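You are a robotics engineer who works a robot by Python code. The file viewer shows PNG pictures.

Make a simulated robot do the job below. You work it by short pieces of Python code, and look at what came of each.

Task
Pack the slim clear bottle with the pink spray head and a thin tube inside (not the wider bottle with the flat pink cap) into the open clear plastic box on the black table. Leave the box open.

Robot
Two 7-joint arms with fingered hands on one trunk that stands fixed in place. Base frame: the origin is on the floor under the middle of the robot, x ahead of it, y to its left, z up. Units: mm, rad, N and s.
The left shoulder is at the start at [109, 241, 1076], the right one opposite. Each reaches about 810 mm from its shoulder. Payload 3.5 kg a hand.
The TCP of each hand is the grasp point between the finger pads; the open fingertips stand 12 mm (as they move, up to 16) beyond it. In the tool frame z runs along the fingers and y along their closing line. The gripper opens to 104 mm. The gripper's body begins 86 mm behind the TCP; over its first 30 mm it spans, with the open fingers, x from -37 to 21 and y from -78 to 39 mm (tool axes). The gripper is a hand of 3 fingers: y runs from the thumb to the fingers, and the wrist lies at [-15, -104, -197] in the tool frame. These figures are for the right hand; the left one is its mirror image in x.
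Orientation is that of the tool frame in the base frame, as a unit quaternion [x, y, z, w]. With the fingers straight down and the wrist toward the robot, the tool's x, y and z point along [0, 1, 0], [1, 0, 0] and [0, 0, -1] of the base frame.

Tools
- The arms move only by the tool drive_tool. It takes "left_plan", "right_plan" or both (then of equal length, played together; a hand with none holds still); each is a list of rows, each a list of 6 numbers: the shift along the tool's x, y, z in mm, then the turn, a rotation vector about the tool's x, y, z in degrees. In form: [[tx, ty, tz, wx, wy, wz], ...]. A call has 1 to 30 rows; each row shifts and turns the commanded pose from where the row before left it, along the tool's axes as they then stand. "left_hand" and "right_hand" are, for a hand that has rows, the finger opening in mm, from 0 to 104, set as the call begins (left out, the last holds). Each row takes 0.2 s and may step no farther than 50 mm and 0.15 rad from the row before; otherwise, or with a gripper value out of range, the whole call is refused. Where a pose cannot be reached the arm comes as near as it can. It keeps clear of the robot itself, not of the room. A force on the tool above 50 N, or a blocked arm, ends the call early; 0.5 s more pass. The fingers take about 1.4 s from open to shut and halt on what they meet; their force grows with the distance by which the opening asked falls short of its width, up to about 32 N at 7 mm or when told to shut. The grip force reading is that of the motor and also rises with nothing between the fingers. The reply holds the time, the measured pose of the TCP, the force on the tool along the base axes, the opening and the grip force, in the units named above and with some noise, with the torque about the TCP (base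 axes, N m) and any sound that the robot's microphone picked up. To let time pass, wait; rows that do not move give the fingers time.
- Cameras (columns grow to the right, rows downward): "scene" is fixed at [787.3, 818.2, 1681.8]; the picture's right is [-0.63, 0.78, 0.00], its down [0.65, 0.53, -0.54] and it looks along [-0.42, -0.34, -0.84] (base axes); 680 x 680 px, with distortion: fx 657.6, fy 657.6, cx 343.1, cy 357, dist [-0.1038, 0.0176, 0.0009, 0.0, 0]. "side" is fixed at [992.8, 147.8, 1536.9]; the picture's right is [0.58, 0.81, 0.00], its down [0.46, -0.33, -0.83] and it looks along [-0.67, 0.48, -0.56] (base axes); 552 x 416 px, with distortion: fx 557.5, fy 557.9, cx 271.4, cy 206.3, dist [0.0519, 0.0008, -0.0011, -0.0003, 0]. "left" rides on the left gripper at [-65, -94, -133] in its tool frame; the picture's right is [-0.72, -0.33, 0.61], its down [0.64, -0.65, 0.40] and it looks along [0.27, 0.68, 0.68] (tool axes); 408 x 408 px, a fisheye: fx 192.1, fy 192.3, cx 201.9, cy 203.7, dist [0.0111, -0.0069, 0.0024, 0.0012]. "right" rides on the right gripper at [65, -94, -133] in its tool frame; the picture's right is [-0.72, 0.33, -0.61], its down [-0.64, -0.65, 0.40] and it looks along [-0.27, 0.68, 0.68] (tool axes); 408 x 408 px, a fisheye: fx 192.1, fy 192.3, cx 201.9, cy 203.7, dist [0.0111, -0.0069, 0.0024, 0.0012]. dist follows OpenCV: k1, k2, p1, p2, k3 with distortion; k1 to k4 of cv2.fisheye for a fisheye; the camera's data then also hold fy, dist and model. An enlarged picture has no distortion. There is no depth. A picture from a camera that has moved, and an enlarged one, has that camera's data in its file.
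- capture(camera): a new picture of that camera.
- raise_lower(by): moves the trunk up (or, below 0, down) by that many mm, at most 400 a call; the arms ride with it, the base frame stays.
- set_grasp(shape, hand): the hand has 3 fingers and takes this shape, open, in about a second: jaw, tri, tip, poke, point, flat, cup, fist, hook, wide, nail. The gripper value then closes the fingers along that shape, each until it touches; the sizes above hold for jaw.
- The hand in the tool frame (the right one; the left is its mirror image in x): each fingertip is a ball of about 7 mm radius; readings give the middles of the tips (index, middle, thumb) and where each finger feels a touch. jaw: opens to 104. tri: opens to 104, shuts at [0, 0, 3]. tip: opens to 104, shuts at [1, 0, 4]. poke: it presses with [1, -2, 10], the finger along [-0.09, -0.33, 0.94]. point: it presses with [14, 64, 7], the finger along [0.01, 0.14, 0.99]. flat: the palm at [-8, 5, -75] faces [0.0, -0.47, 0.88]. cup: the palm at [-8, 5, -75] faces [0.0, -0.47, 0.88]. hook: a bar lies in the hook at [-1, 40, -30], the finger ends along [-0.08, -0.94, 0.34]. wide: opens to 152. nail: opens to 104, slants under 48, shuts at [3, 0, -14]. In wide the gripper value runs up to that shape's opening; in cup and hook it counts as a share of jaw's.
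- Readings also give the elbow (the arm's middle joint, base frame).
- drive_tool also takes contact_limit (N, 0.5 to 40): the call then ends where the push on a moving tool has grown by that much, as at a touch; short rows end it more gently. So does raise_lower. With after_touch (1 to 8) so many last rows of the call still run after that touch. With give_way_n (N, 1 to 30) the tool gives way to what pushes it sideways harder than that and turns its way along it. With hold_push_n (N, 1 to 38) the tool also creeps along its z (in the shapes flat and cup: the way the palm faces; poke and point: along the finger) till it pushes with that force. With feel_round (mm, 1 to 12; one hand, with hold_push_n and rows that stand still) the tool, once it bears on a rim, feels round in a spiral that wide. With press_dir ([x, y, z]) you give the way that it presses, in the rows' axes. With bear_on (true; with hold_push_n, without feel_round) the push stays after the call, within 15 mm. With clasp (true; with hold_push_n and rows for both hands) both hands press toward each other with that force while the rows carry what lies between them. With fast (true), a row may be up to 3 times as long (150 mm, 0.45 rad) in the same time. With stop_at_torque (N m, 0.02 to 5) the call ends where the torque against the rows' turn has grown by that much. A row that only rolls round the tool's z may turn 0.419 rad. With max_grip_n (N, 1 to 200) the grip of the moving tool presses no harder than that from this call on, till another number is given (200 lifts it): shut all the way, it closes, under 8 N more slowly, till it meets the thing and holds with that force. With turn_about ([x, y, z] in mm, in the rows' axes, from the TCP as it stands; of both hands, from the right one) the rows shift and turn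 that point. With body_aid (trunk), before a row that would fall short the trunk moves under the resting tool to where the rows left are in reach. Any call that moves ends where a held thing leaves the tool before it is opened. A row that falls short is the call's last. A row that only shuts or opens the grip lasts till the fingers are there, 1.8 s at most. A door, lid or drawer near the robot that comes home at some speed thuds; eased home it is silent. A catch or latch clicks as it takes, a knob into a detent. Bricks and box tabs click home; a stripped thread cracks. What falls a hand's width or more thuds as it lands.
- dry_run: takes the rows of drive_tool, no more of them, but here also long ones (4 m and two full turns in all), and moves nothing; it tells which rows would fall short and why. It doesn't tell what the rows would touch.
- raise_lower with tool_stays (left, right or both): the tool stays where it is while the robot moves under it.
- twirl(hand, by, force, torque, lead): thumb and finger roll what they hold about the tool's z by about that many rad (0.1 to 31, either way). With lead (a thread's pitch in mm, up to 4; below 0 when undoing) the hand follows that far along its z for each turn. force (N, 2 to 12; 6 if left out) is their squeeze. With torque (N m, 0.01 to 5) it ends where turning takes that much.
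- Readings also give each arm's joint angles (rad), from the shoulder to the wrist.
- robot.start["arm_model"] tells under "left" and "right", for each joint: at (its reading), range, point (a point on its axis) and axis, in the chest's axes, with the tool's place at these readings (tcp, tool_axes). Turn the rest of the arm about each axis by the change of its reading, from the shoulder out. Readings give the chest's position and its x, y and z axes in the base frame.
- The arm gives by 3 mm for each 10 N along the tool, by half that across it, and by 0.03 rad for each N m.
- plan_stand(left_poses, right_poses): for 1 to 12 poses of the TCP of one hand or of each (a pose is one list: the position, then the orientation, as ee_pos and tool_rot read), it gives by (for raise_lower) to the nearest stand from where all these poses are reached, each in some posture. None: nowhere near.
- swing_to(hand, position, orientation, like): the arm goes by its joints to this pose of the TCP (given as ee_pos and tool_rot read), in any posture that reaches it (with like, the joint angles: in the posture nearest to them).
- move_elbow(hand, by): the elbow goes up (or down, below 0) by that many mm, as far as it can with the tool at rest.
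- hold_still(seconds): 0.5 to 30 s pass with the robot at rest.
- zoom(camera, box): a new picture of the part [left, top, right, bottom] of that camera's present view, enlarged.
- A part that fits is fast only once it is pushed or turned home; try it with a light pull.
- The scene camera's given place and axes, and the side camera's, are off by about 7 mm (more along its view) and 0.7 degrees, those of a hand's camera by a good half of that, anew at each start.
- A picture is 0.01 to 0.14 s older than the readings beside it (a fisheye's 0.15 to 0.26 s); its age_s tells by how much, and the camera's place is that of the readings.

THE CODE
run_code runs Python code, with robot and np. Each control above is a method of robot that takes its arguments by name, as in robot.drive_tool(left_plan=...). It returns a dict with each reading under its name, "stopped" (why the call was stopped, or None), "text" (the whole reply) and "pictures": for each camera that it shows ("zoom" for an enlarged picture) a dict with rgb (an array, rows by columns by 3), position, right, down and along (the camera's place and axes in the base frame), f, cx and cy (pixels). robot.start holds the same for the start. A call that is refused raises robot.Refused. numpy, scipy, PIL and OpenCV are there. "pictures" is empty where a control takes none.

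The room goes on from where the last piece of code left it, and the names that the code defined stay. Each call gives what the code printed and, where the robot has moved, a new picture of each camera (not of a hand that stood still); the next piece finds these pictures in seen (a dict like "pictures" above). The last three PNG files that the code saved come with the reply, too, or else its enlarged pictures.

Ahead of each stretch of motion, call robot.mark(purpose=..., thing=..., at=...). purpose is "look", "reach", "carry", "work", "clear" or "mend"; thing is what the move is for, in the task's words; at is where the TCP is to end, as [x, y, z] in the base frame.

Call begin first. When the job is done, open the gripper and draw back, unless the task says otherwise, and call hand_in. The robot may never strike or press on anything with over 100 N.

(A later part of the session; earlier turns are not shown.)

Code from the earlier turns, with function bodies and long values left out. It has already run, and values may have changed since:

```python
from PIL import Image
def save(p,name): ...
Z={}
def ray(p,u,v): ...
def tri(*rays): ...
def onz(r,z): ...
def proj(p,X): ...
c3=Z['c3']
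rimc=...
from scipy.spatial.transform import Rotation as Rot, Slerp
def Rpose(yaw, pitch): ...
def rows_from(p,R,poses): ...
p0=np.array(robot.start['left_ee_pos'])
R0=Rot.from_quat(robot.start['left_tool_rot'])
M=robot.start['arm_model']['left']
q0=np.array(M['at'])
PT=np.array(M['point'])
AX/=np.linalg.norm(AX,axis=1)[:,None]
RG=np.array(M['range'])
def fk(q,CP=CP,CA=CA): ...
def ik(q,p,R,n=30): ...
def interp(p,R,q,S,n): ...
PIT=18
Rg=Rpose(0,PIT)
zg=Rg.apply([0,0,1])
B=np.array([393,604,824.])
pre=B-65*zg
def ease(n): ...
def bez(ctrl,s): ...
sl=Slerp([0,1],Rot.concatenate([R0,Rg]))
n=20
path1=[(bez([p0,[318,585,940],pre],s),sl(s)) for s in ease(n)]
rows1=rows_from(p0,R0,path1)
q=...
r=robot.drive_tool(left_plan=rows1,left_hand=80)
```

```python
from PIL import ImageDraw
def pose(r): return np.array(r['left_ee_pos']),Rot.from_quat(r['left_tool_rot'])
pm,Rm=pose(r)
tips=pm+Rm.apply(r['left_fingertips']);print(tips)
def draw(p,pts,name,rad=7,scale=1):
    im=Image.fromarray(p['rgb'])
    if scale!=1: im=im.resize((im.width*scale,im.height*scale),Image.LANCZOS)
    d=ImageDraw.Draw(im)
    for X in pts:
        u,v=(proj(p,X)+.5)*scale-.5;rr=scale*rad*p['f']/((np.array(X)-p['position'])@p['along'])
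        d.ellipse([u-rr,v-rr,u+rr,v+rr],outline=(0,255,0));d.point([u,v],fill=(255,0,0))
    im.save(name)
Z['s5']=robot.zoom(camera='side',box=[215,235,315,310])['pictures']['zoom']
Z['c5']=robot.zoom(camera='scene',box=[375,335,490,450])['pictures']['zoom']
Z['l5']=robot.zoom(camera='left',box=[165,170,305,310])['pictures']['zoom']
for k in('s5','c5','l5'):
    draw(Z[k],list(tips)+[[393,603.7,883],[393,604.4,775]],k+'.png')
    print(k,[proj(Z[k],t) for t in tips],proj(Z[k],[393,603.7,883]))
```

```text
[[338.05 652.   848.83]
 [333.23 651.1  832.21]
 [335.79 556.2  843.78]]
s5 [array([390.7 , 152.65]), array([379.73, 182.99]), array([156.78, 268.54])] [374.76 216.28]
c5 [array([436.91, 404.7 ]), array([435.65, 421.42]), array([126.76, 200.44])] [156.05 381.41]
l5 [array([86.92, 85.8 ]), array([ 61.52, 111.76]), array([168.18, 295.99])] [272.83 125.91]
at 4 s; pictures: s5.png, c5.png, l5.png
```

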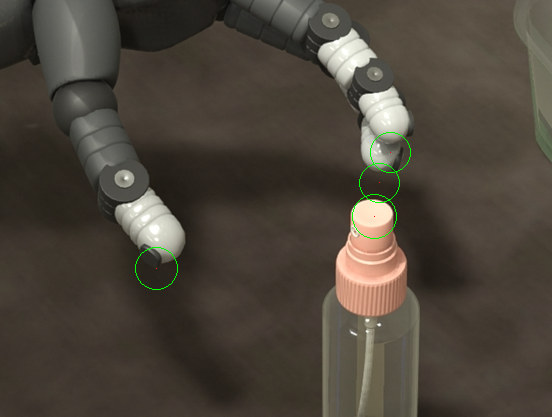

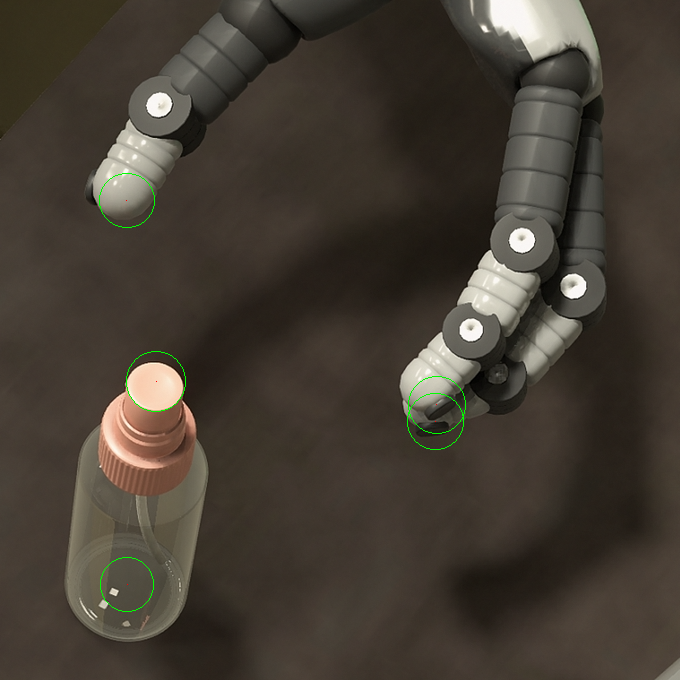

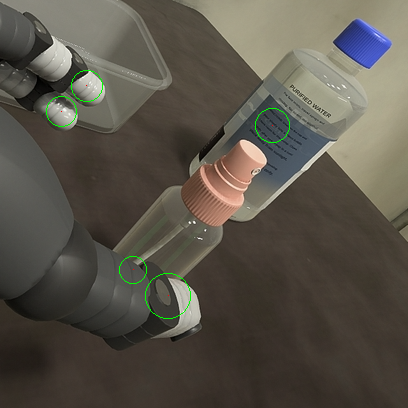

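```python
obs=[((388,120),(426,387)),((380,151),(428,408)),((163,240),(124,194))]
offs=[]
for t,(a,b) in zip(tips,obs):
    X,e=tri(ray(Z['s5'],*a),ray(Z['c5'],*b));print(X,e,t-X);offs.append(t-X)
off=(offs[0]+offs[2])/2
top=tri(ray(Z['s5'],373,213),ray(Z['c5'],155,387));print('top',top,top[0]+off)
T=top[0]+off
print('pred in hand cam',proj(Z['l5'],T),proj(Z['l5'],T-[0,0,110]))
o,d=ray(Z['l5'],252.5,153);print('miss',(o+d*((T-o)@d))-T,(T-o)@d)
print('water cap',proj(Z['l5'],np.array([531.9,680.2,934.6])+off))
draw(Z['l5'],[T,T-[0,0,55],T-[0,0,110],np.array([531.9,680.2,934.6])+off],'l5.png',scale=2)
Z['s6']=robot.zoom(camera='side',box=[130,190,310,320])['pictures']['zoom'];save(Z['s6'],'s6.png')
Z['c6']=robot.zoom(camera='scene',box=[340,220,540,420])['pictures']['zoom'];save(Z['c6'],'c6.png')
```

```text
[342.2 649.5 865.5] [2.3, 2.3] [ -4.15   2.5  -16.67]
[337.7 649.8 848.5] [2.2, 2.2] [ -4.47   1.3  -16.29]
[340.1 557.8 857.1] [1.7, 1.7] [ -4.31  -1.6  -13.32]
top (array([393.3, 603.9, 883.4]), [1.3, 1.3]) [389.07 604.35 868.41]
pred in hand cam [243.25 147.63] [111.32 287.11]
miss [ 2.35 -3.46  0.82] 204.76159868934872
water cap [363.92  32.98]
at 4 s; pictures: l5.png, s6.png, c6.png
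```

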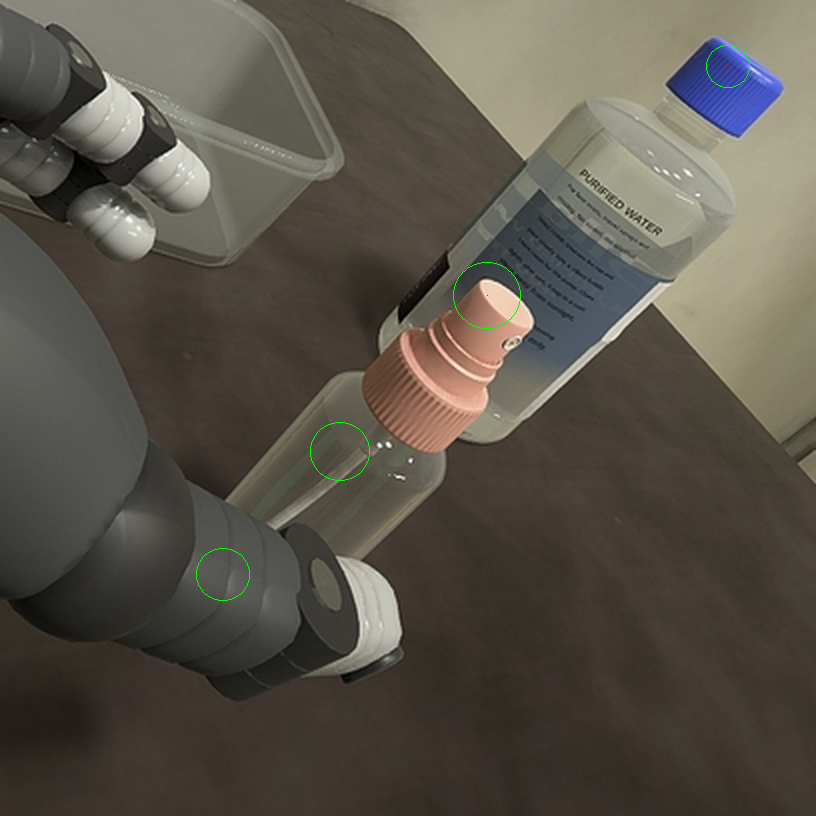

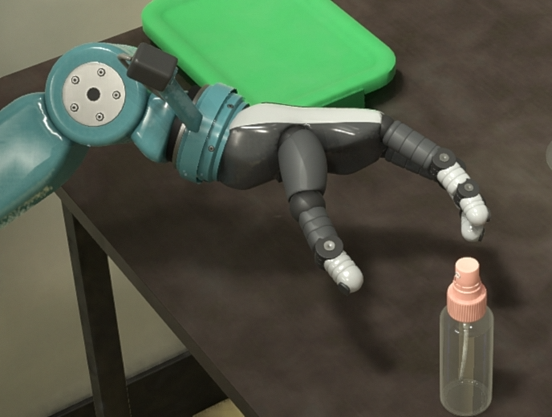

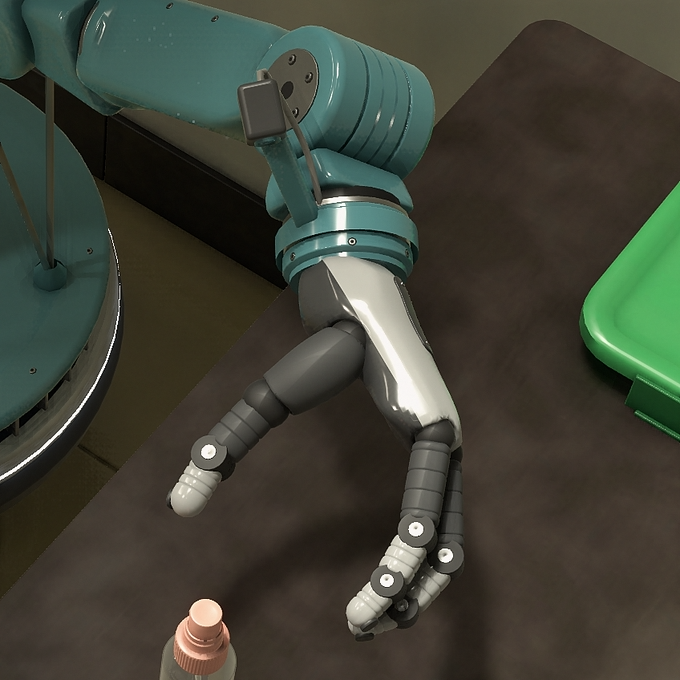

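```python
G=np.array([388.5,603.5,811.])
robot.mark(purpose='reach',thing='slim clear bottle with the pink spray head',at=[float(v) for v in G])
start=np.array([332.0,603.9,844.0])
path2=[(bez([start,[358,603.7,821],G],s),Rg) for s in ease(7)]
r=robot.drive_tool(left_plan=rows_from(start,Rg,path2))
print(r['stopped'],r['left_ee_pos'],r['left_ft_force'])
if r['stopped'] is None and np.linalg.norm(r['left_ft_force'])<3:
    r=robot.drive_tool(left_plan=[[0,0,0,0,0,0]],left_hand=0,max_grip_n=12)
print(r['text'])
Z['s7']=robot.zoom(camera='side',box=[225,250,335,333])['pictures']['zoom'];save(Z['s7'],'s7.png')
Z['c7']=robot.zoom(camera='scene',box=[345,330,475,460])['pictures']['zoom'];save(Z['c7'],'c7.png')
```

```text
None [389.0, 603.2, 810.9] [0.7, -0.6, 0.2]
clock: 9.1
left_ee_pos: [389.0, 603.1, 811.2]
left_tool_rot: [0.0, 0.809, -0.001, 0.588]
left_ft_force: [0.2, 0.1, 0.8]
left_mean force: [-0.22, -0.03, -0.06]
left_wrist_torque: [0.01, 0.04, 0.0]
left_finger_gap: 25.8
left_finger_force: 12.5
left_shape: jaw
left_fingertips: [[-5.7, 17.4, 3.3], [12.0, 17.4, 3.7], [-1.0, -23.9, 2.7]]
left_touch: [[-5.1, 13.1, 1.6], [11.8, 12.9, 3.8], [-0.4, -18.5, 3.2]]
left_joint angles: [0.08, -0.012, 1.129, 2.054, 0.738, -0.749, 0.833]
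left_elbow: [73.1, 263.1, 776.5]
right_ee_pos: [406.0, 46.5, 1061.0]
right_tool_rot: [0.707, 0.707, 0.0, -0.001]
right_ft_force: [-0.3, -0.4, -0.2]
right_mean force: [-0.1, -0.02, -0.26]
right_wrist_torque: [0.0, -0.01, 0.03]
right_finger_gap: 103.6
right_finger_force: 0.1
right_shape: jaw
right_fingertips: [[5.6, 57.3, 2.8], [-10.4, 59.9, 3.5], [-0.1, -59.7, 2.1]]
right_joint angles: [2.159, 0.033, -1.199, 1.918, -1.763, 2.004, -1.358]
right_elbow: [392.5, -224.0, 1182.7]
left joints allow a turn about the tool's z of: [0.349, -2.269]
trunk travel left (down, up): [-175.0, 579.0]
chest position: [89.4, -0.3, 1080.5]
chest axes: [[0.9685, 0.0, -0.249], [0.0, 1.0, 0.0], [0.249, 0.0, 0.9685]]
at 9 s; pictures: scene, left, side, s7.png, c7.png
```

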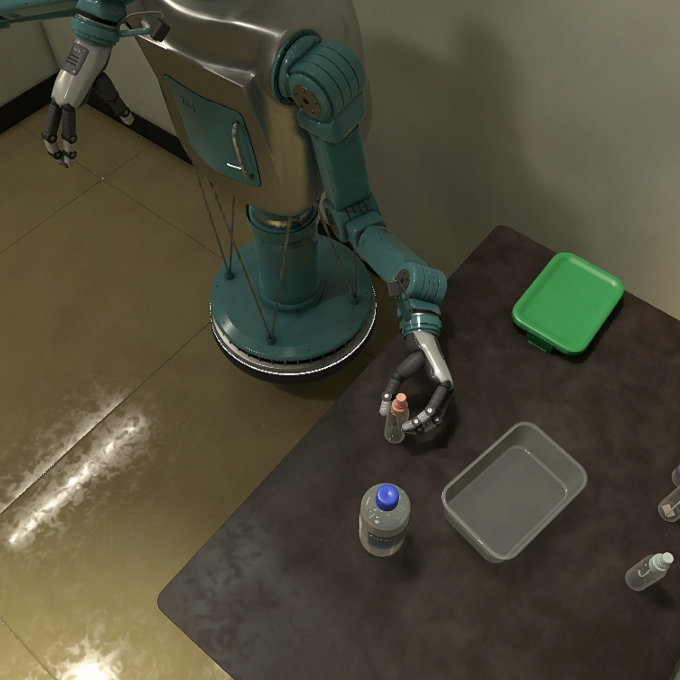

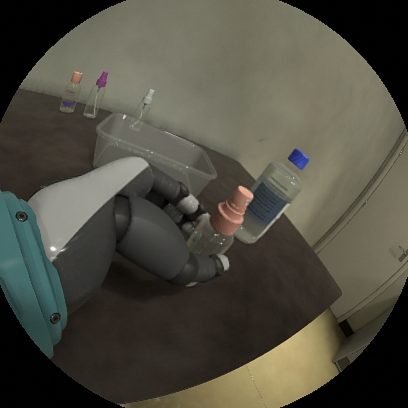

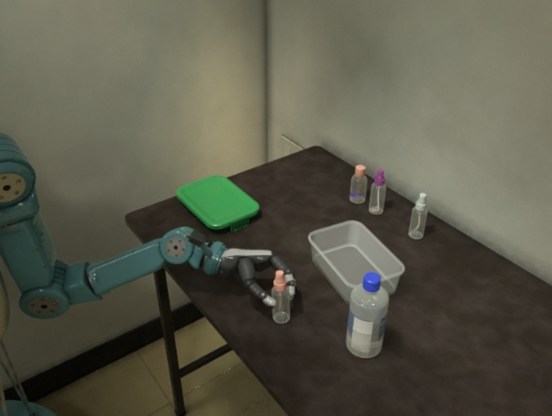

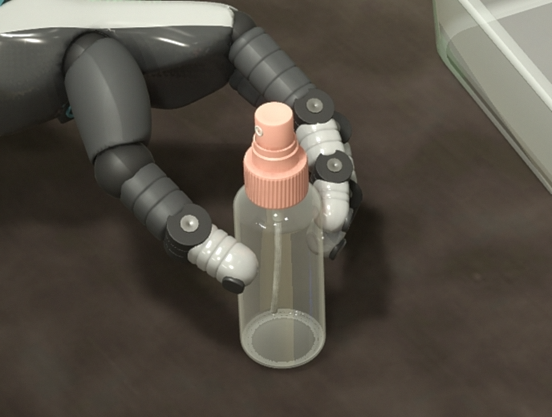

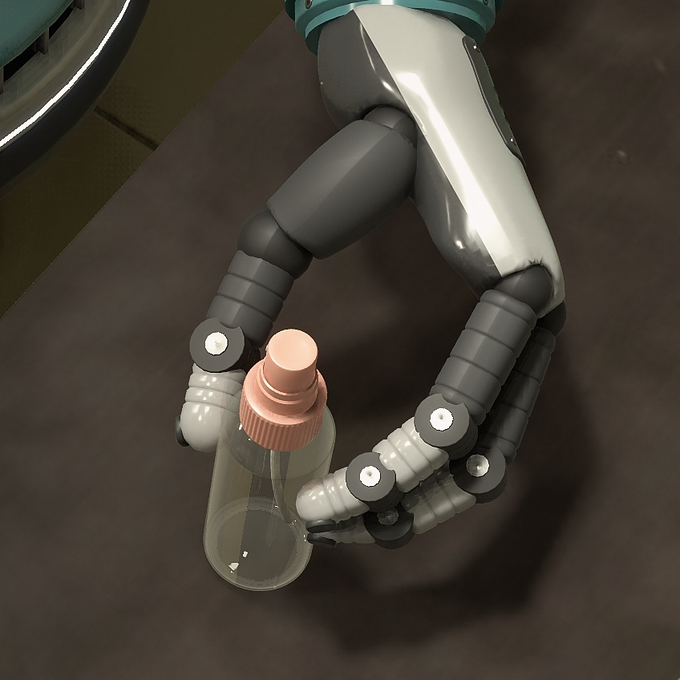

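```python
pm,Rm=pose(r)
def T2(a,b,A='s7',C='c7'):
    X,e=tri(ray(Z[A],*a),ray(Z[C],*b));X=X+off
    return X,Rm.inv().apply(X-pm),e
for nm,a,b in [('top',(274,113),(292,351)),('base',(282,336),(256,542)),('thumb ip',(189,223),(216,343)),('idx pip',(315,104),(441,418)),('idx dip',(334,164),(370,475)),('thumb mcp',(123,168),(274,242)),('idx mcp',(250,33),(525,290)),('thumb tip',(238,266),(206,424))]:
    print(nm,*T2(a,b))
tp=T2((274,113),(292,351))[1];bs=T2((282,336),(256,542))[1]
ax=(tp-bs)/np.linalg.norm(tp-bs);print('axis tool',ax,'base',Rm.apply(ax),np.linalg.norm(tp-bs))
L=seen['left']
Z['l7']=robot.zoom(camera='left',box=[80,95,270,285])['pictures']['zoom']
rim=np.array([onz(ray(c3,*q),835) for q in rimc])+off
draw(Z['l7'],list(rim),'l7.png',rad=1.5,scale=2)
```

```text
top [385.07 601.05 869.11] [-53.86  -2.15 -21.61] [1.5, 1.5]
base [390.57 601.75 763.21] [45.17 -1.27 16.31] [1.5, 1.5]
thumb ip [374.77 570.95 825.21] [ -8.89 -32.19 -17.81] [1.4, 1.4]
idx pip [361.77 637.15 839.21] [-18.28  33.97 -34.6 ] [1.2, 1.2]
idx dip [383.37 629.85 829.01] [-15.23  26.71 -10.9 ] [1.3, 1.3]
thumb mcp [340.27 565.35 829.51] [ -2.33 -37.84 -51.94] [1.2, 1.2]
idx mcp [320.97 635.15 848.61] [-14.62  31.91 -76.31] [0.6, 0.6]
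thumb tip [391.27 580.65 811.71] [ -1.16 -22.45   2.04] [1.2, 1.2]
axis tool [-0.93 -0.01 -0.36] base [-0.05 -0.01  1.  ] 106.04503760195462
at 9 s; pictures: l7.png
```

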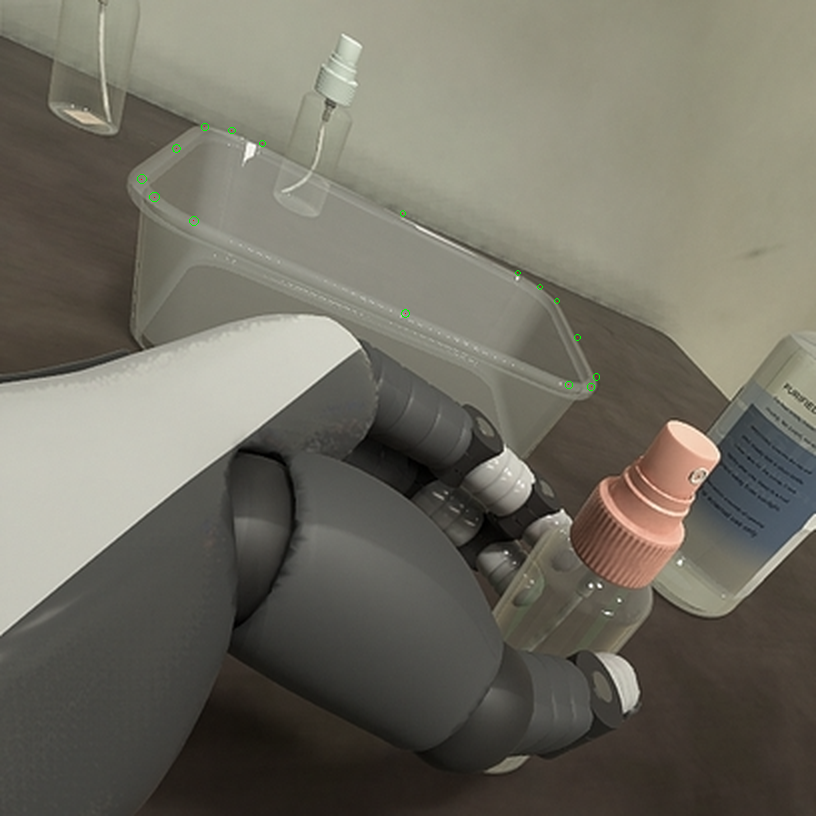

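```python
YAW=-11.5
Rp=Rpose(YAW,111)
print('bottle axis at place',Rp.apply(ax))
hov=np.array([368,796.5,852.])
g0=np.array([389,603.2,811.])
sl=Slerp([0,1],Rot.concatenate([Rg,Rp]))
def sm(x): x=np.clip(x,0,1); return x*x*(3-2*x)
def rs(s):
    x=np.clip((s-0.04)/0.93,0,1); return 0.5*x+0.5*sm(x)
path3=[(bez([g0,g0+[0,0,130],hov+[0,0,85],hov],s),sl(rs(s))) for s in ease(24)]
rows3=rows_from(g0,Rg,path3)
print(np.linalg.norm(np.array(rows3)[:,:3],axis=1).max(),np.linalg.norm(np.array(rows3)[:,3:],axis=1).max())
q=np.array(r['left_joint angles'])
for P,S in path3:
    q,e=ik(q,P,S);pts=fk(q)[2]
    b=P+S.apply(bs);t=P+S.apply(tp);cam=P+S.apply([-65,-94,-133])
    print(P.round(),'base',b.round(),'top',t.round(),'cam-water',round(np.hypot(cam[0]-528,cam[1]-681)-37),'elb',pts[3].round(),'wr',pts[5].round())
print(robot.dry_run(left_plan=rows3+rows_from(hov,Rp,[(hov-[0,0,78],Rp)]))['text'])
```

```text
bottle axis at place [ 0.98 -0.21 -0.  ]
15.291006779914929 6.21842688745855
[389. 603. 814.] base [391. 602. 766.] top [385. 601. 872.] cam-water 263 elb [ 71. 264. 775.] wr [197. 499. 860.]
[389. 604. 822.] base [391. 602. 774.] top [385. 602. 880.] cam-water 262 elb [ 73. 266. 775.] wr [197. 499. 868.]
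[389. 605. 834.] base [389. 604. 786.] top [386. 603. 892.] cam-water 260 elb [ 76. 273. 776.] wr [197. 501. 884.]
[388. 609. 848.] base [387. 608. 800.] top [388. 607. 906.] cam-water 254 elb [ 80. 288. 777.] wr [199. 505. 906.]
[388. 615. 862.] base [383. 615. 814.] top [391. 613. 919.] cam-water 246 elb [ 83. 309. 781.] wr [202. 512. 932.]
[387. 624. 874.] base [378. 624. 827.] top [395. 620. 931.] cam-water 235 elb [ 85. 334. 788.] wr [206. 522. 957.]
[386. 634. 885.] base [373. 634. 838.] top [398. 630. 941.] cam-water 223 elb [ 87. 362. 799.] wr [212. 532. 982.]
[384. 645. 894.] base [368. 646. 848.] top [402. 641. 949.] cam-water 209 elb [ 88. 390. 813.] wr [ 219.  544. 1006.]
[383. 658. 901.] base [362. 659. 857.] top [406. 653. 954.] cam-water 193 elb [ 90. 416. 829.] wr [ 229.  557. 1027.]
[382. 671. 906.] base [356. 674. 865.] top [410. 665. 956.] cam-water 177 elb [ 92. 441. 849.] wr [ 240.  571. 1047.]
[380. 686. 910.] base [351. 688. 872.] top [414. 679. 957.] cam-water 159 elb [ 94. 462. 869.] wr [ 253.  585. 1064.]
[378. 700. 912.] base [345. 703. 878.] top [417. 692. 955.] cam-water 142 elb [ 97. 480. 890.] wr [ 268.  599. 1078.]
[377. 714. 913.] base [340. 718. 882.] top [420. 705. 951.] cam-water 125 elb [101. 495. 911.] wr [ 283.  612. 1088.]
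[375. 728. 912.] base [336. 733. 885.] top [422. 719. 945.] cam-water 108 elb [105. 507. 932.] wr [ 300.  625. 1095.]
[374. 742. 909.] base [332. 747. 887.] top [423. 731. 938.] cam-water 93 elb [110. 517. 953.] wr [ 317.  637. 1099.]
[373. 754. 905.] base [328. 760. 887.] top [425. 743. 929.] cam-water 79 elb [116. 525. 972.] wr [ 333.  648. 1098.]
[371. 766. 900.] base [326. 773. 886.] top [425. 754. 919.] cam-water 67 elb [122. 531. 992.] wr [ 349.  658. 1095.]
[370. 776. 893.] base [324. 783. 884.] top [425. 764. 907.] cam-water 57 elb [ 129.  536. 1011.] wr [ 364.  667. 1089.]
[369. 784. 885.] base [322. 792. 879.] top [425. 771. 894.] cam-water 49 elb [ 137.  539. 1032.] wr [ 377.  674. 1079.]
[369. 791. 876.] base [321. 799. 873.] top [425. 777. 882.] cam-water 42 elb [ 148.  539. 1041.] wr [ 389.  679. 1069.]
[368. 794. 867.] base [321. 803. 866.] top [425. 781. 870.] cam-water 38 elb [ 161.  535. 1028.] wr [ 397.  681. 1058.]
[368. 796. 859.] base [321. 804. 860.] top [424. 782. 860.] cam-water 36 elb [ 168.  532. 1021.] wr [ 403.  682. 1049.]
[368. 796. 854.] base [321. 805. 855.] top [424. 783. 855.] cam-water 36 elb [ 168.  532. 1020.] wr [ 403.  683. 1043.]
[368. 796. 852.] base [321. 805. 853.] top [424. 783. 853.] cam-water 36 elb [ 168.  532. 1019.] wr [ 403.  683. 1042.]
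every row is in reach
left fingertips at the last pose, as now bent (base frame): [[376.0, 812.0, 767.0], [360.0, 816.0, 773.0], [363.0, 772.0, 770.0]]
at 9 s; pictures: scene, side
```

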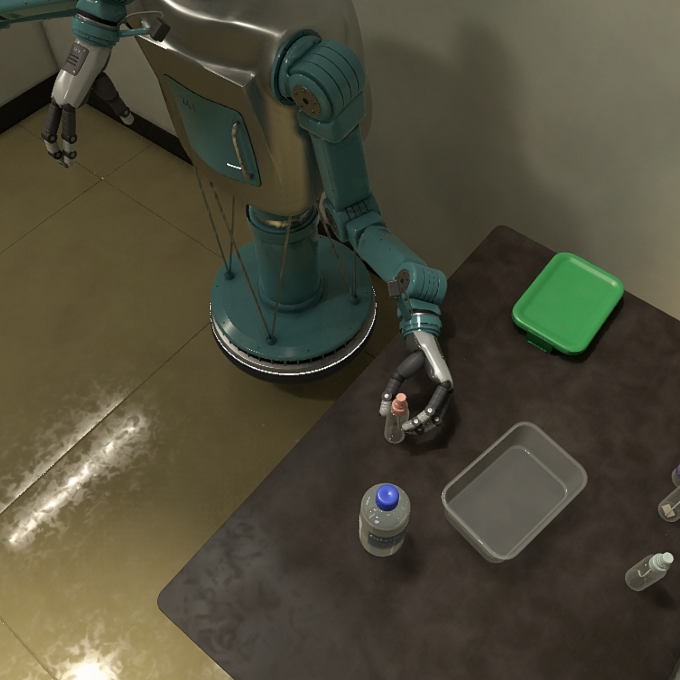

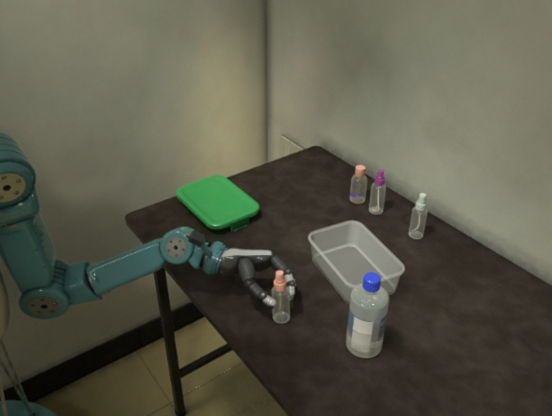

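```python
pp=np.array([332.5,603.8,844.0])
X,e=tri(ray(Z['s6'],152,66),ray(Z['c6'],262,107));camb=Rg.inv().apply(X+off-pp);print(camb,e)
W=np.array([531.9,680.2,934.6])+off
print('water r',303/Z['c4']['f']*((np.array([532,680,885])-Z['c4']['position'])@Z['c4']['along'])/2)
for yaw,pit,P in [(-11.5,111,[368,796.5,779]),(-16,109,[363,797,779]),(-18,109,[363,797,779])]:
    S=Rpose(yaw,pit);P=np.array(P,float);c=P+S.apply(camb)
    u=np.array([np.cos(np.radians(-11)),np.sin(np.radians(-11))]);v=np.array([-u[1],u[0]]);C=np.array([378,795])
    f=lambda x:np.round([(x[:2]-C)@u,(x[:2]-C)@v,x[2]])
    print(yaw,pit,'cam',c,'axis dist',np.hypot(*(c[:2]-W[:2])),'base',f(P+S.apply(bs-3*ax)),'top',f(P+S.apply(tp)),'thumb mcp',f(P+S.apply([-2,-48,-52])),'pip',f(P+S.apply([-10,43,-35])),f(P+S.apply([12,47,-35])))
```

```text
[ -68.51 -104.05 -144.16] [0.8, 0.8]
water r 31.415955802056356
-11.5 111 cam [460.56 671.49 889.03] axis dist 67.73087975683391 base [-61.  -1. 780.] top [ 48.  -3. 780.] thumb mcp [ 10. -49. 827.] pip [ 12.  42. 808.] [ -8.  47. 816.]
-16 109 cam [441.71 666.19 893.  ] axis dist 87.16898935069706 base [-66.   2. 778.] top [ 42.  -8. 782.] thumb mcp [ -1. -50. 828.] pip [  9.  40. 809.] [-11.  46. 816.]
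-18 109 cam [437.09 663.52 893.  ] axis dist 92.17965338855255 base [-66.   4. 778.] top [ 42. -10. 782.] thumb mcp [ -2. -51. 828.] pip [ 11.  39. 809.] [ -9.  46. 816.]
at 9 s; pictures: none, as the robot has not moved
```

```python
Rp=Rpose(-16,109.5)
hov=np.array([364,798,850.])
sl=Slerp([0,1],Rot.concatenate([Rg,Rp]))
path3=[(bez([g0,g0+[0,0,130],hov+[0,0,85],hov],s),sl(rs(s))) for s in ease(24)]
rows3=rows_from(g0,Rg,path3)
d=robot.dry_run(left_plan=rows3+rows_from(hov,Rp,[(hov-[0,0,78],Rp)]))['text'];print(d)
if d.startswith('every row'):
    robot.mark(purpose='carry',thing='slim clear bottle with the pink spray head',at=[364,798,779])
    r=robot.drive_tool(left_plan=rows3)
    print(r['text'])
    Z['s8']=robot.zoom(camera='side',box=[285,180,435,310])['pictures']['zoom'];save(Z['s8'],'s8.png')
    Z['c8']=robot.zoom(camera='scene',box=[425,390,605,570])['pictures']['zoom'];save(Z['c8'],'c8.png')
```

```text
every row is in reach
left fingertips at the last pose, as now bent (base frame): [[373.0, 812.0, 765.0], [358.0, 818.0, 771.0], [357.0, 774.0, 768.0]]
clock: 14.3
left_ee_pos: [364.6, 797.0, 849.0]
left_tool_rot: [0.139, 0.976, 0.021, -0.167]
left_ft_force: [0.0, 0.2, -0.9]
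left_wrist_torque: [0.0, 0.02, -0.02]
left_finger_gap: 25.0
left_finger_force: 12.1
left_shape: jaw
left_fingertips: [[-5.9, 16.6, 3.4], [12.0, 17.4, 3.7], [1.5, -23.4, 2.9]]
left_touch: [[-5.3, 12.2, 2.4], [11.3, 12.9, 3.6], [0.9, -18.4, 2.7]]
left_joint angles: [0.431, 1.391, -0.031, 1.108, 0.661, -1.41, 0.759]
left_elbow: [143.9, 537.8, 1030.8]
right_ee_pos: [405.9, 46.5, 1061.0]
right_tool_rot: [0.707, 0.707, 0.0, -0.001]
right_ft_force: [-0.6, 0.1, 0.2]
right_wrist_torque: [-0.01, 0.02, -0.01]
right_finger_gap: 103.6
right_finger_force: 0.0
right_shape: jaw
right_fingertips: [[5.6, 57.3, 2.8], [-10.4, 59.9, 3.5], [-0.1, -59.7, 2.1]]
right_joint angles: [2.149, 0.037, -1.208, 1.922, -1.768, 1.998, -1.356]
right_elbow: [391.0, -225.7, 1187.3]
left joints allow a turn about the tool's z of: [0.873, -0.873]
trunk travel left (down, up): [-175.0, 579.0]
chest position: [87.7, -0.1, 1084.1]
chest axes: [[0.9694, 0.0, -0.2454], [0.0, 1.0, 0.0], [0.2454, 0.0, 0.9694]]
at 14 s; pictures: scene, left, side, s8.png, c8.png
```

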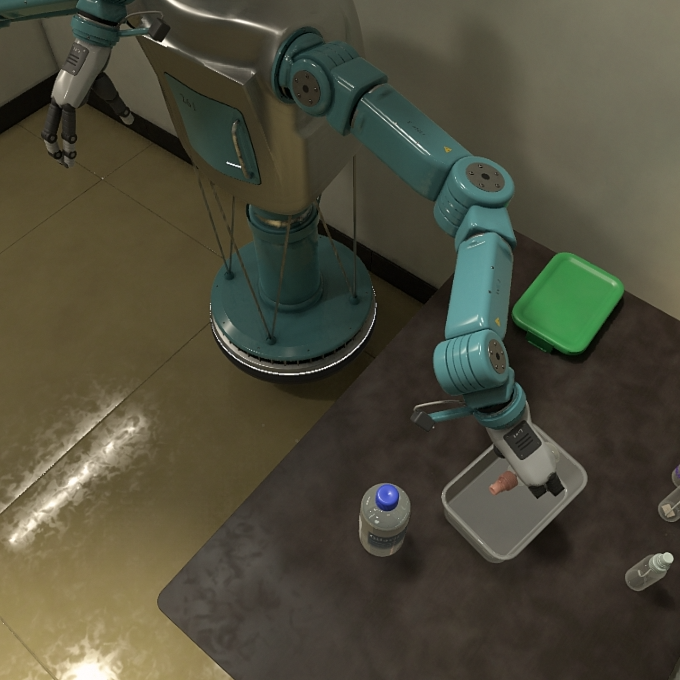

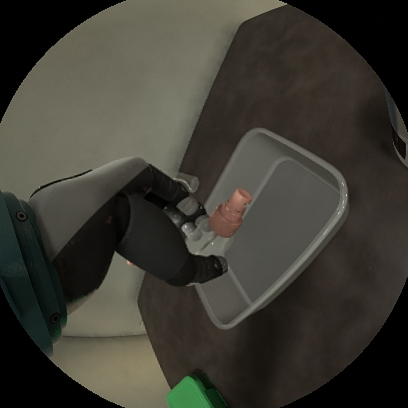

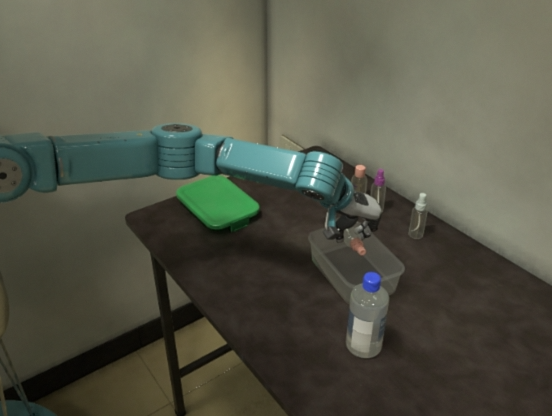

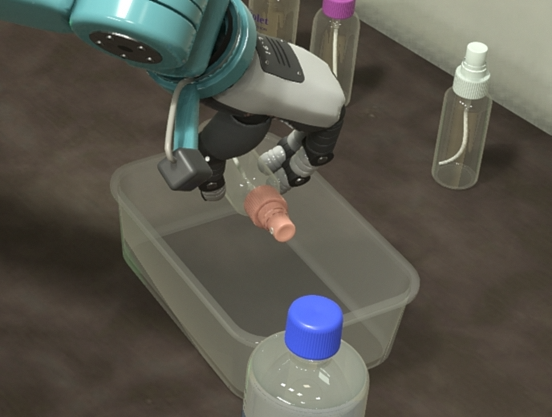

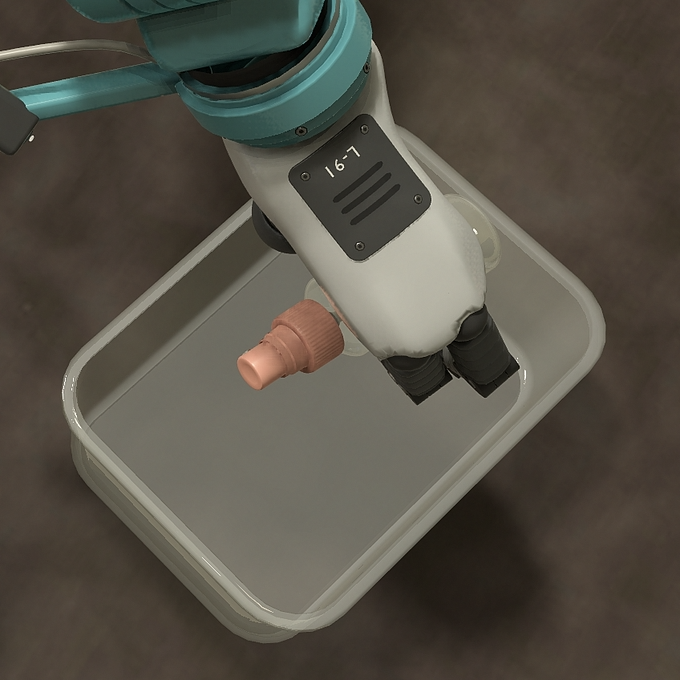

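```python
pm,Rm=pose(r)
print('top',T2((285,232),(252,374),'s8','c8'),'expected',pm+Rm.apply(tp))
Z['l8']=robot.zoom(camera='left',box=[140,110,370,340])['pictures']['zoom']
draw(Z['l8'],list(rim)+[pm+Rm.apply(tp)],'l8.png',rad=1.5,scale=2)
draw(Z['c8'],[pm+Rm.apply(tp)-off,pm+Rm.apply(bs)-off],'c8.png',rad=16)
print(f(pm),f(pm+Rm.apply(bs)),f(pm+Rm.apply(tp)))
```

```text
top (array([415.37, 774.55, 853.81]), array([-50.31,  -7.46, -22.75]), [1.1, 1.1]) expected [419.7  778.81 851.53]
[-14.  -1. 849.] [-61.   2. 849.] [ 44.  -8. 852.]
at 14 s; pictures: l8.png, c8.png
```

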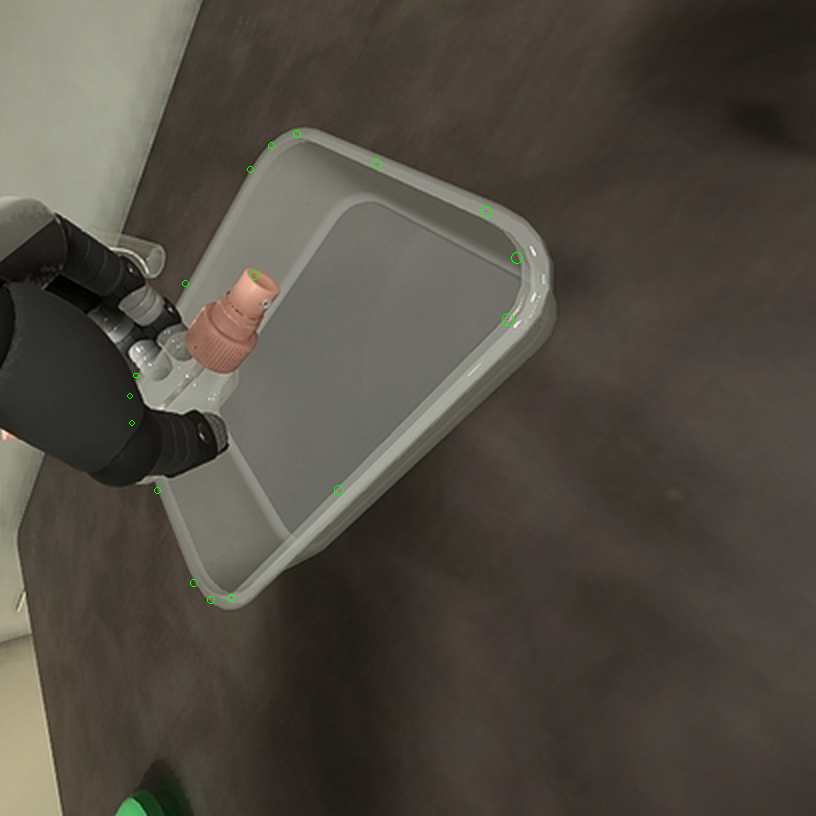

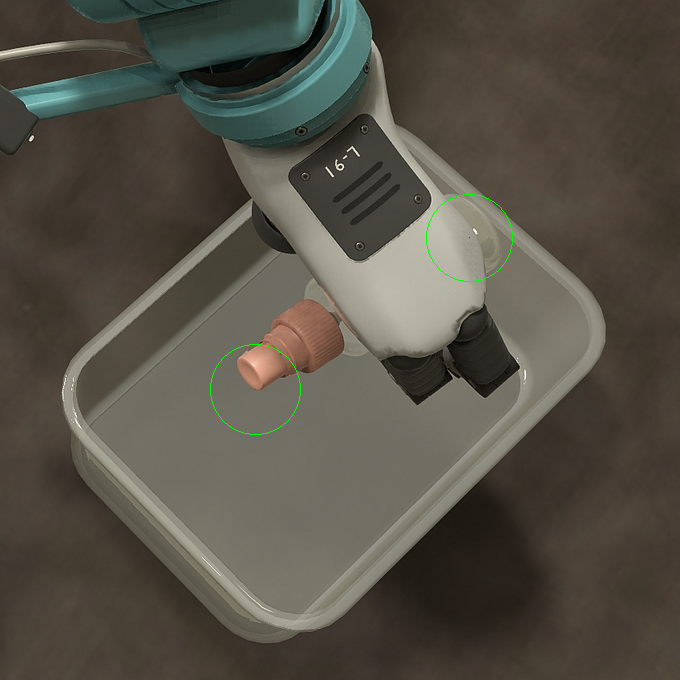

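```python
robot.mark(purpose='carry',thing='slim clear bottle with the pink spray head',at=[365,797,778])
low=np.array([365,797.5,789.])
r=robot.drive_tool(left_plan=rows_from(hov,Rp,[(hov+(low-hov)*s,Rp) for s in ease(6)]))
print(r['stopped'],r['left_ee_pos'],r['left_ft_force'])
if r['stopped'] is None and np.linalg.norm(r['left_ft_force'])<3:
    r=robot.drive_tool(left_plan=rows_from(low,Rp,[(low-[0,0,2*k],Rp) for k in range(1,10)]),contact_limit=2)
print(r['text'])
Z['s9']=robot.zoom(camera='side',box=[285,190,435,320])['pictures']['zoom'];save(Z['s9'],'s9.png')
Z['c9']=robot.zoom(camera='scene',box=[425,390,605,570])['pictures']['zoom'];save(Z['c9'],'c9.png')
```

```text
None [364.8, 797.5, 787.6] [-1.0, 0.4, -0.1]
clock: 17.9
left_ee_pos: [364.7, 797.1, 778.0]
left_tool_rot: [0.139, 0.976, 0.021, -0.167]
left_ft_force: [-1.3, 0.0, 1.3]
left_wrist_torque: [0.01, 0.01, -0.01]
left_finger_gap: 24.9
left_finger_force: 12.0
left_shape: jaw
left_fingertips: [[-6.5, 16.2, 3.8], [11.5, 16.8, 4.7], [-0.2, -24.7, 3.3]]
left_touch: [[-5.1, 11.5, 1.7], [11.3, 13.1, 4.2], [0.5, -20.0, 3.4]]
left_joint angles: [0.445, 1.267, -0.091, 1.023, 0.567, -1.293, 0.799]
left_elbow: [152.8, 529.2, 995.9]
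right_ee_pos: [405.9, 46.5, 1061.0]
right_tool_rot: [0.707, 0.707, 0.0, -0.001]
right_ft_force: [0.2, 0.3, -0.8]
right_wrist_torque: [-0.01, 0.0, -0.01]
right_finger_gap: 103.6
right_finger_force: 0.1
right_shape: jaw
right_fingertips: [[5.6, 57.3, 2.8], [-10.4, 59.9, 3.5], [-0.1, -59.7, 2.1]]
right_joint angles: [2.149, 0.037, -1.208, 1.922, -1.768, 1.998, -1.356]
right_elbow: [391.0, -225.7, 1187.3]
left joints allow a turn about the tool's z of: [1.047, -0.698]
trunk travel left (down, up): [-178.0, 576.0]
chest position: [87.7, -0.2, 1084.0]
chest axes: [[0.9694, 0.0, -0.2455], [0.0, 1.0, 0.0001], [0.2455, -0.0001, 0.9694]]
stopped in row 7 (left hand): the force on the tool changed by as much as was asked; the commanded pose now lies on the row's line, as far along as the tool got
at 18 s; pictures: scene, left, side, s9.png, c9.png
```

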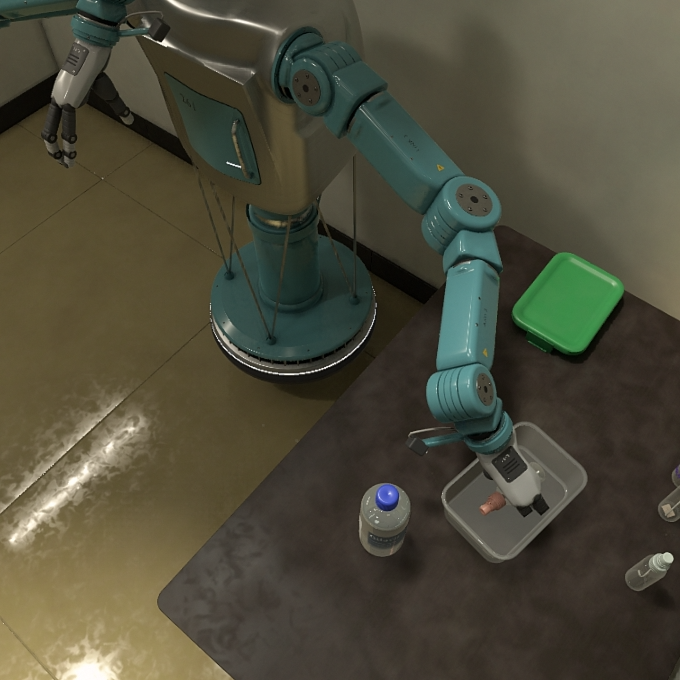

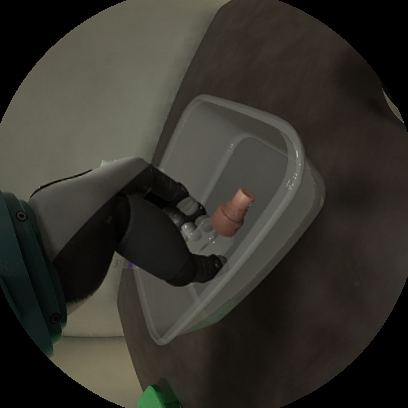

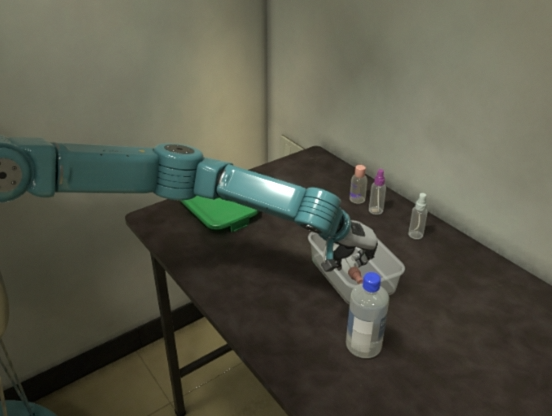

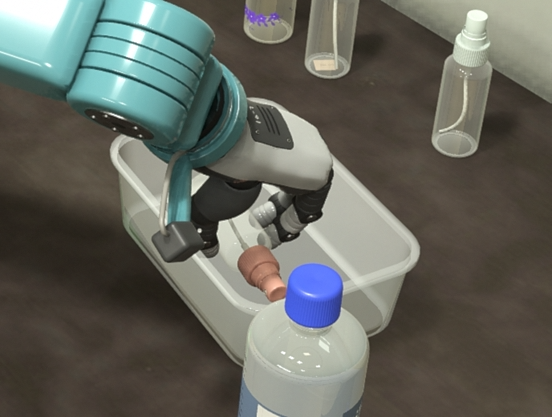

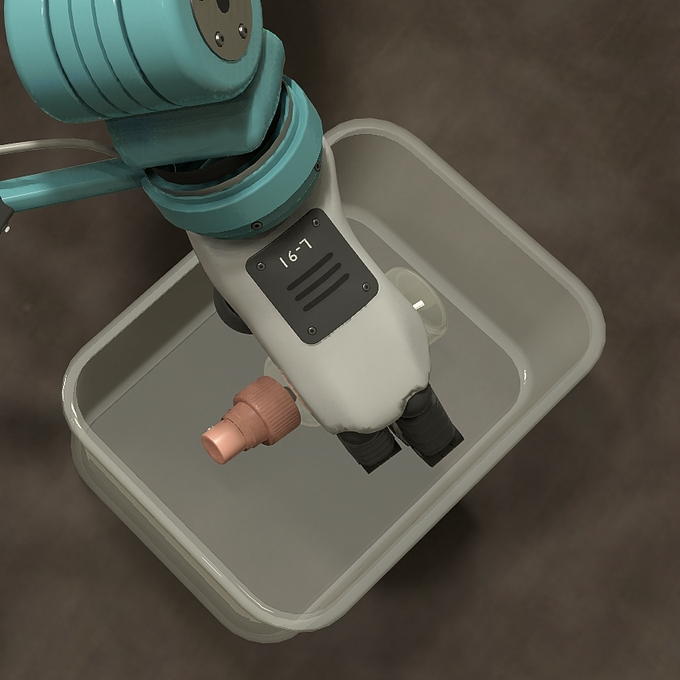

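```python
pm,Rm=pose(r)
end=np.array([320,690,960.]);Re=Rpose(-16,95)
sl=Slerp([0,1],Rot.concatenate([Rp,Re]))
path4=[(bez([pm,pm+[0,0,110],pm+[-15,-10,165],end],s),sl(float(sm((s-0.25)/0.75)))) for s in ease(14)]
rows4=rows_from(pm,Rp,path4)
for P,S in path4: print(P.round(),(P+S.apply(camb)).round())
d=robot.dry_run(left_plan=rows4)['text'];print(d)
if d.startswith('every row'):
    robot.mark(purpose='clear',thing='slim clear bottle with the pink spray head',at=[float(v) for v in end])
    r=robot.drive_tool(left_plan=[[0,0,0,0,0,0]],left_hand=43)
    print(r['stopped'],r['left_finger_gap'],r['left_finger_force'],r.get('left_touch'),r['left_ft_force'],r['left_fingertips'])
    if r['left_finger_gap']>39 and r['stopped'] is None:
        r=robot.drive_tool(left_plan=rows4)
    print(r['text'])
    Z['s10']=robot.zoom(camera='side',box=[295,205,425,315])['pictures']['zoom'];save(Z['s10'],'s10.png')
    Z['c10']=robot.zoom(camera='scene',box=[430,410,600,580])['pictures']['zoom'];save(Z['c10'],'c10.png')
```

```text
[365. 797. 785.] [444. 666. 898.]
[364. 797. 803.] [444. 666. 916.]
[364. 796. 827.] [443. 665. 940.]
[362. 794. 849.] [442. 663. 962.]
[360. 791. 870.] [439. 660. 984.]
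[357. 786. 888.] [ 433.  656. 1004.]
[353. 780. 904.] [ 426.  651. 1024.]
[349. 771. 918.] [ 417.  644. 1042.]
[345. 761. 930.] [ 407.  634. 1059.]
[339. 747. 940.] [ 397.  622. 1073.]
[333. 730. 949.] [ 386.  607. 1084.]
[327. 712. 955.] [ 377.  589. 1092.]
[322. 696. 959.] [ 371.  574. 1096.]
[320. 690. 960.] [ 369.  568. 1098.]
every row is in reach
left fingertips at the last pose, as now bent (base frame): [[330.0, 704.0, 955.0], [314.0, 710.0, 956.0], [313.0, 666.0, 957.0]]
None 41.2 0.0 [None, [12.1, 60.9, -33.4], None] [0.1, -0.3, -0.3] [[-6.4, 27.5, 4.1], [11.2, 27.8, 4.2], [0.4, -29.3, 2.8]]
clock: 22.4
left_ee_pos: [320.7, 690.2, 959.3]
left_tool_rot: [0.139, 0.989, 0.006, -0.043]
left_ft_force: [0.2, 0.0, -0.1]
left_wrist_torque: [-0.03, -0.02, 0.02]
left_finger_gap: 41.6
left_finger_force: 0.1
left_shape: jaw
left_fingertips: [[-6.4, 27.5, 4.1], [11.0, 28.6, 4.4], [0.0, -28.7, 3.1]]
left_joint angles: [0.056, 1.108, 0.993, 1.817, 0.501, -2.0, 0.646]
left_elbow: [101.2, 522.5, 965.3]
right_ee_pos: [405.9, 46.5, 1061.0]
right_tool_rot: [0.707, 0.707, 0.0, -0.001]
right_ft_force: [0.4, 0.3, -0.6]
right_wrist_torque: [0.05, 0.04, -0.02]
right_finger_gap: 103.6
right_finger_force: 0.1
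right_shape: jaw
right_fingertips: [[5.6, 57.3, 2.8], [-10.4, 59.9, 3.5], [-0.1, -59.7, 2.1]]
right_joint angles: [2.15, 0.037, -1.208, 1.922, -1.768, 1.998, -1.356]
right_elbow: [391.0, -225.7, 1187.3]
left joints allow a turn about the tool's z of: [2.269, -0.349]
trunk travel left (down, up): [-178.0, 576.0]
chest position: [87.7, -0.1, 1084.1]
chest axes: [[0.9694, 0.0, -0.2455], [0.0, 1.0, 0.0], [0.2455, 0.0, 0.9694]]
at 22 s; pictures: scene, left, side, s10.png, c10.png
```

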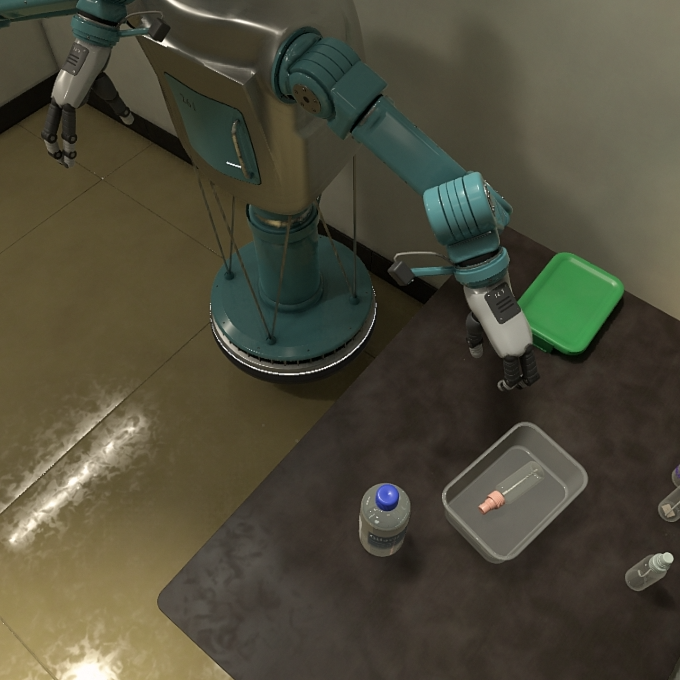

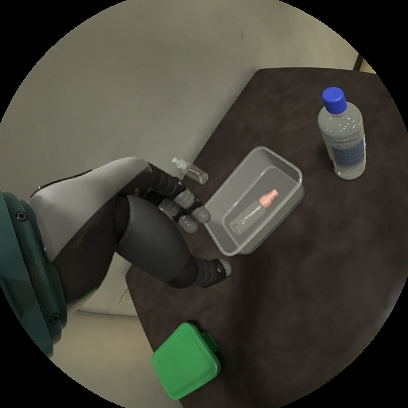

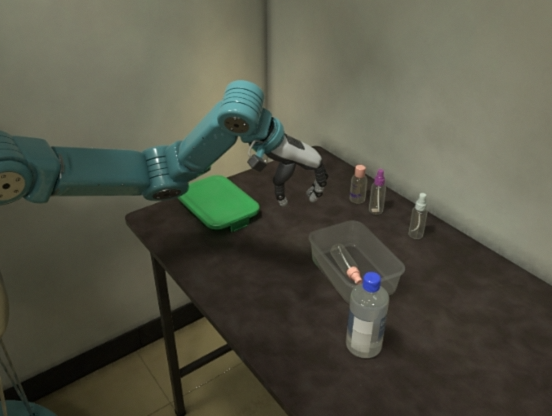

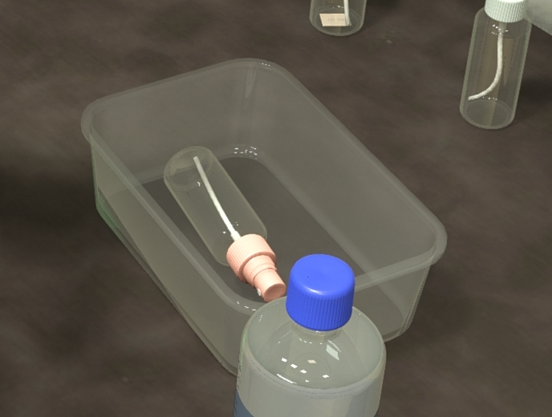

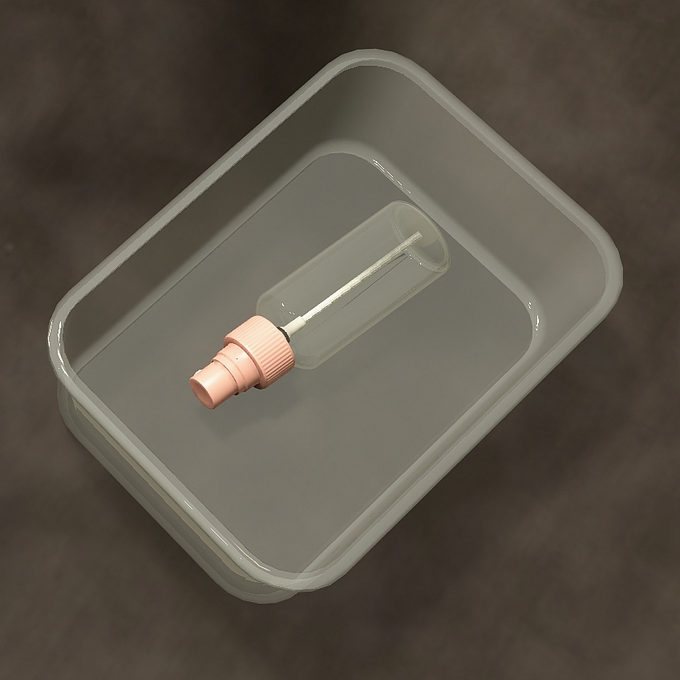

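```python
h=robot.hold_still(seconds=2)
Z['c11']=robot.zoom(camera='scene',box=[430,410,600,580])['pictures']['zoom'];save(Z['c11'],'c11.png')
def pink(p):
    a=p['rgb'].astype(int);m=(a[...,0]-a[...,1]>30)&(a[...,0]>130);y,x=np.nonzero(m);return x.mean().round(1),y.mean().round(1)
print(pink(Z['c10']),pink(Z['c11']))
print('bottle top',T2((275,291),(203,392),'s10','c10')[0])
print('box shift',onz(ray(c3,622,277),835)-onz(ray(c3,620,275),835))
```

```text
(np.float64(243.3), np.float64(365.7)) (np.float64(243.3), np.float64(365.8))
bottle top [417.37 773.45 781.71]
box shift [0.2 1.  0. ]
at 24 s; pictures: scene, side, c11.png
```

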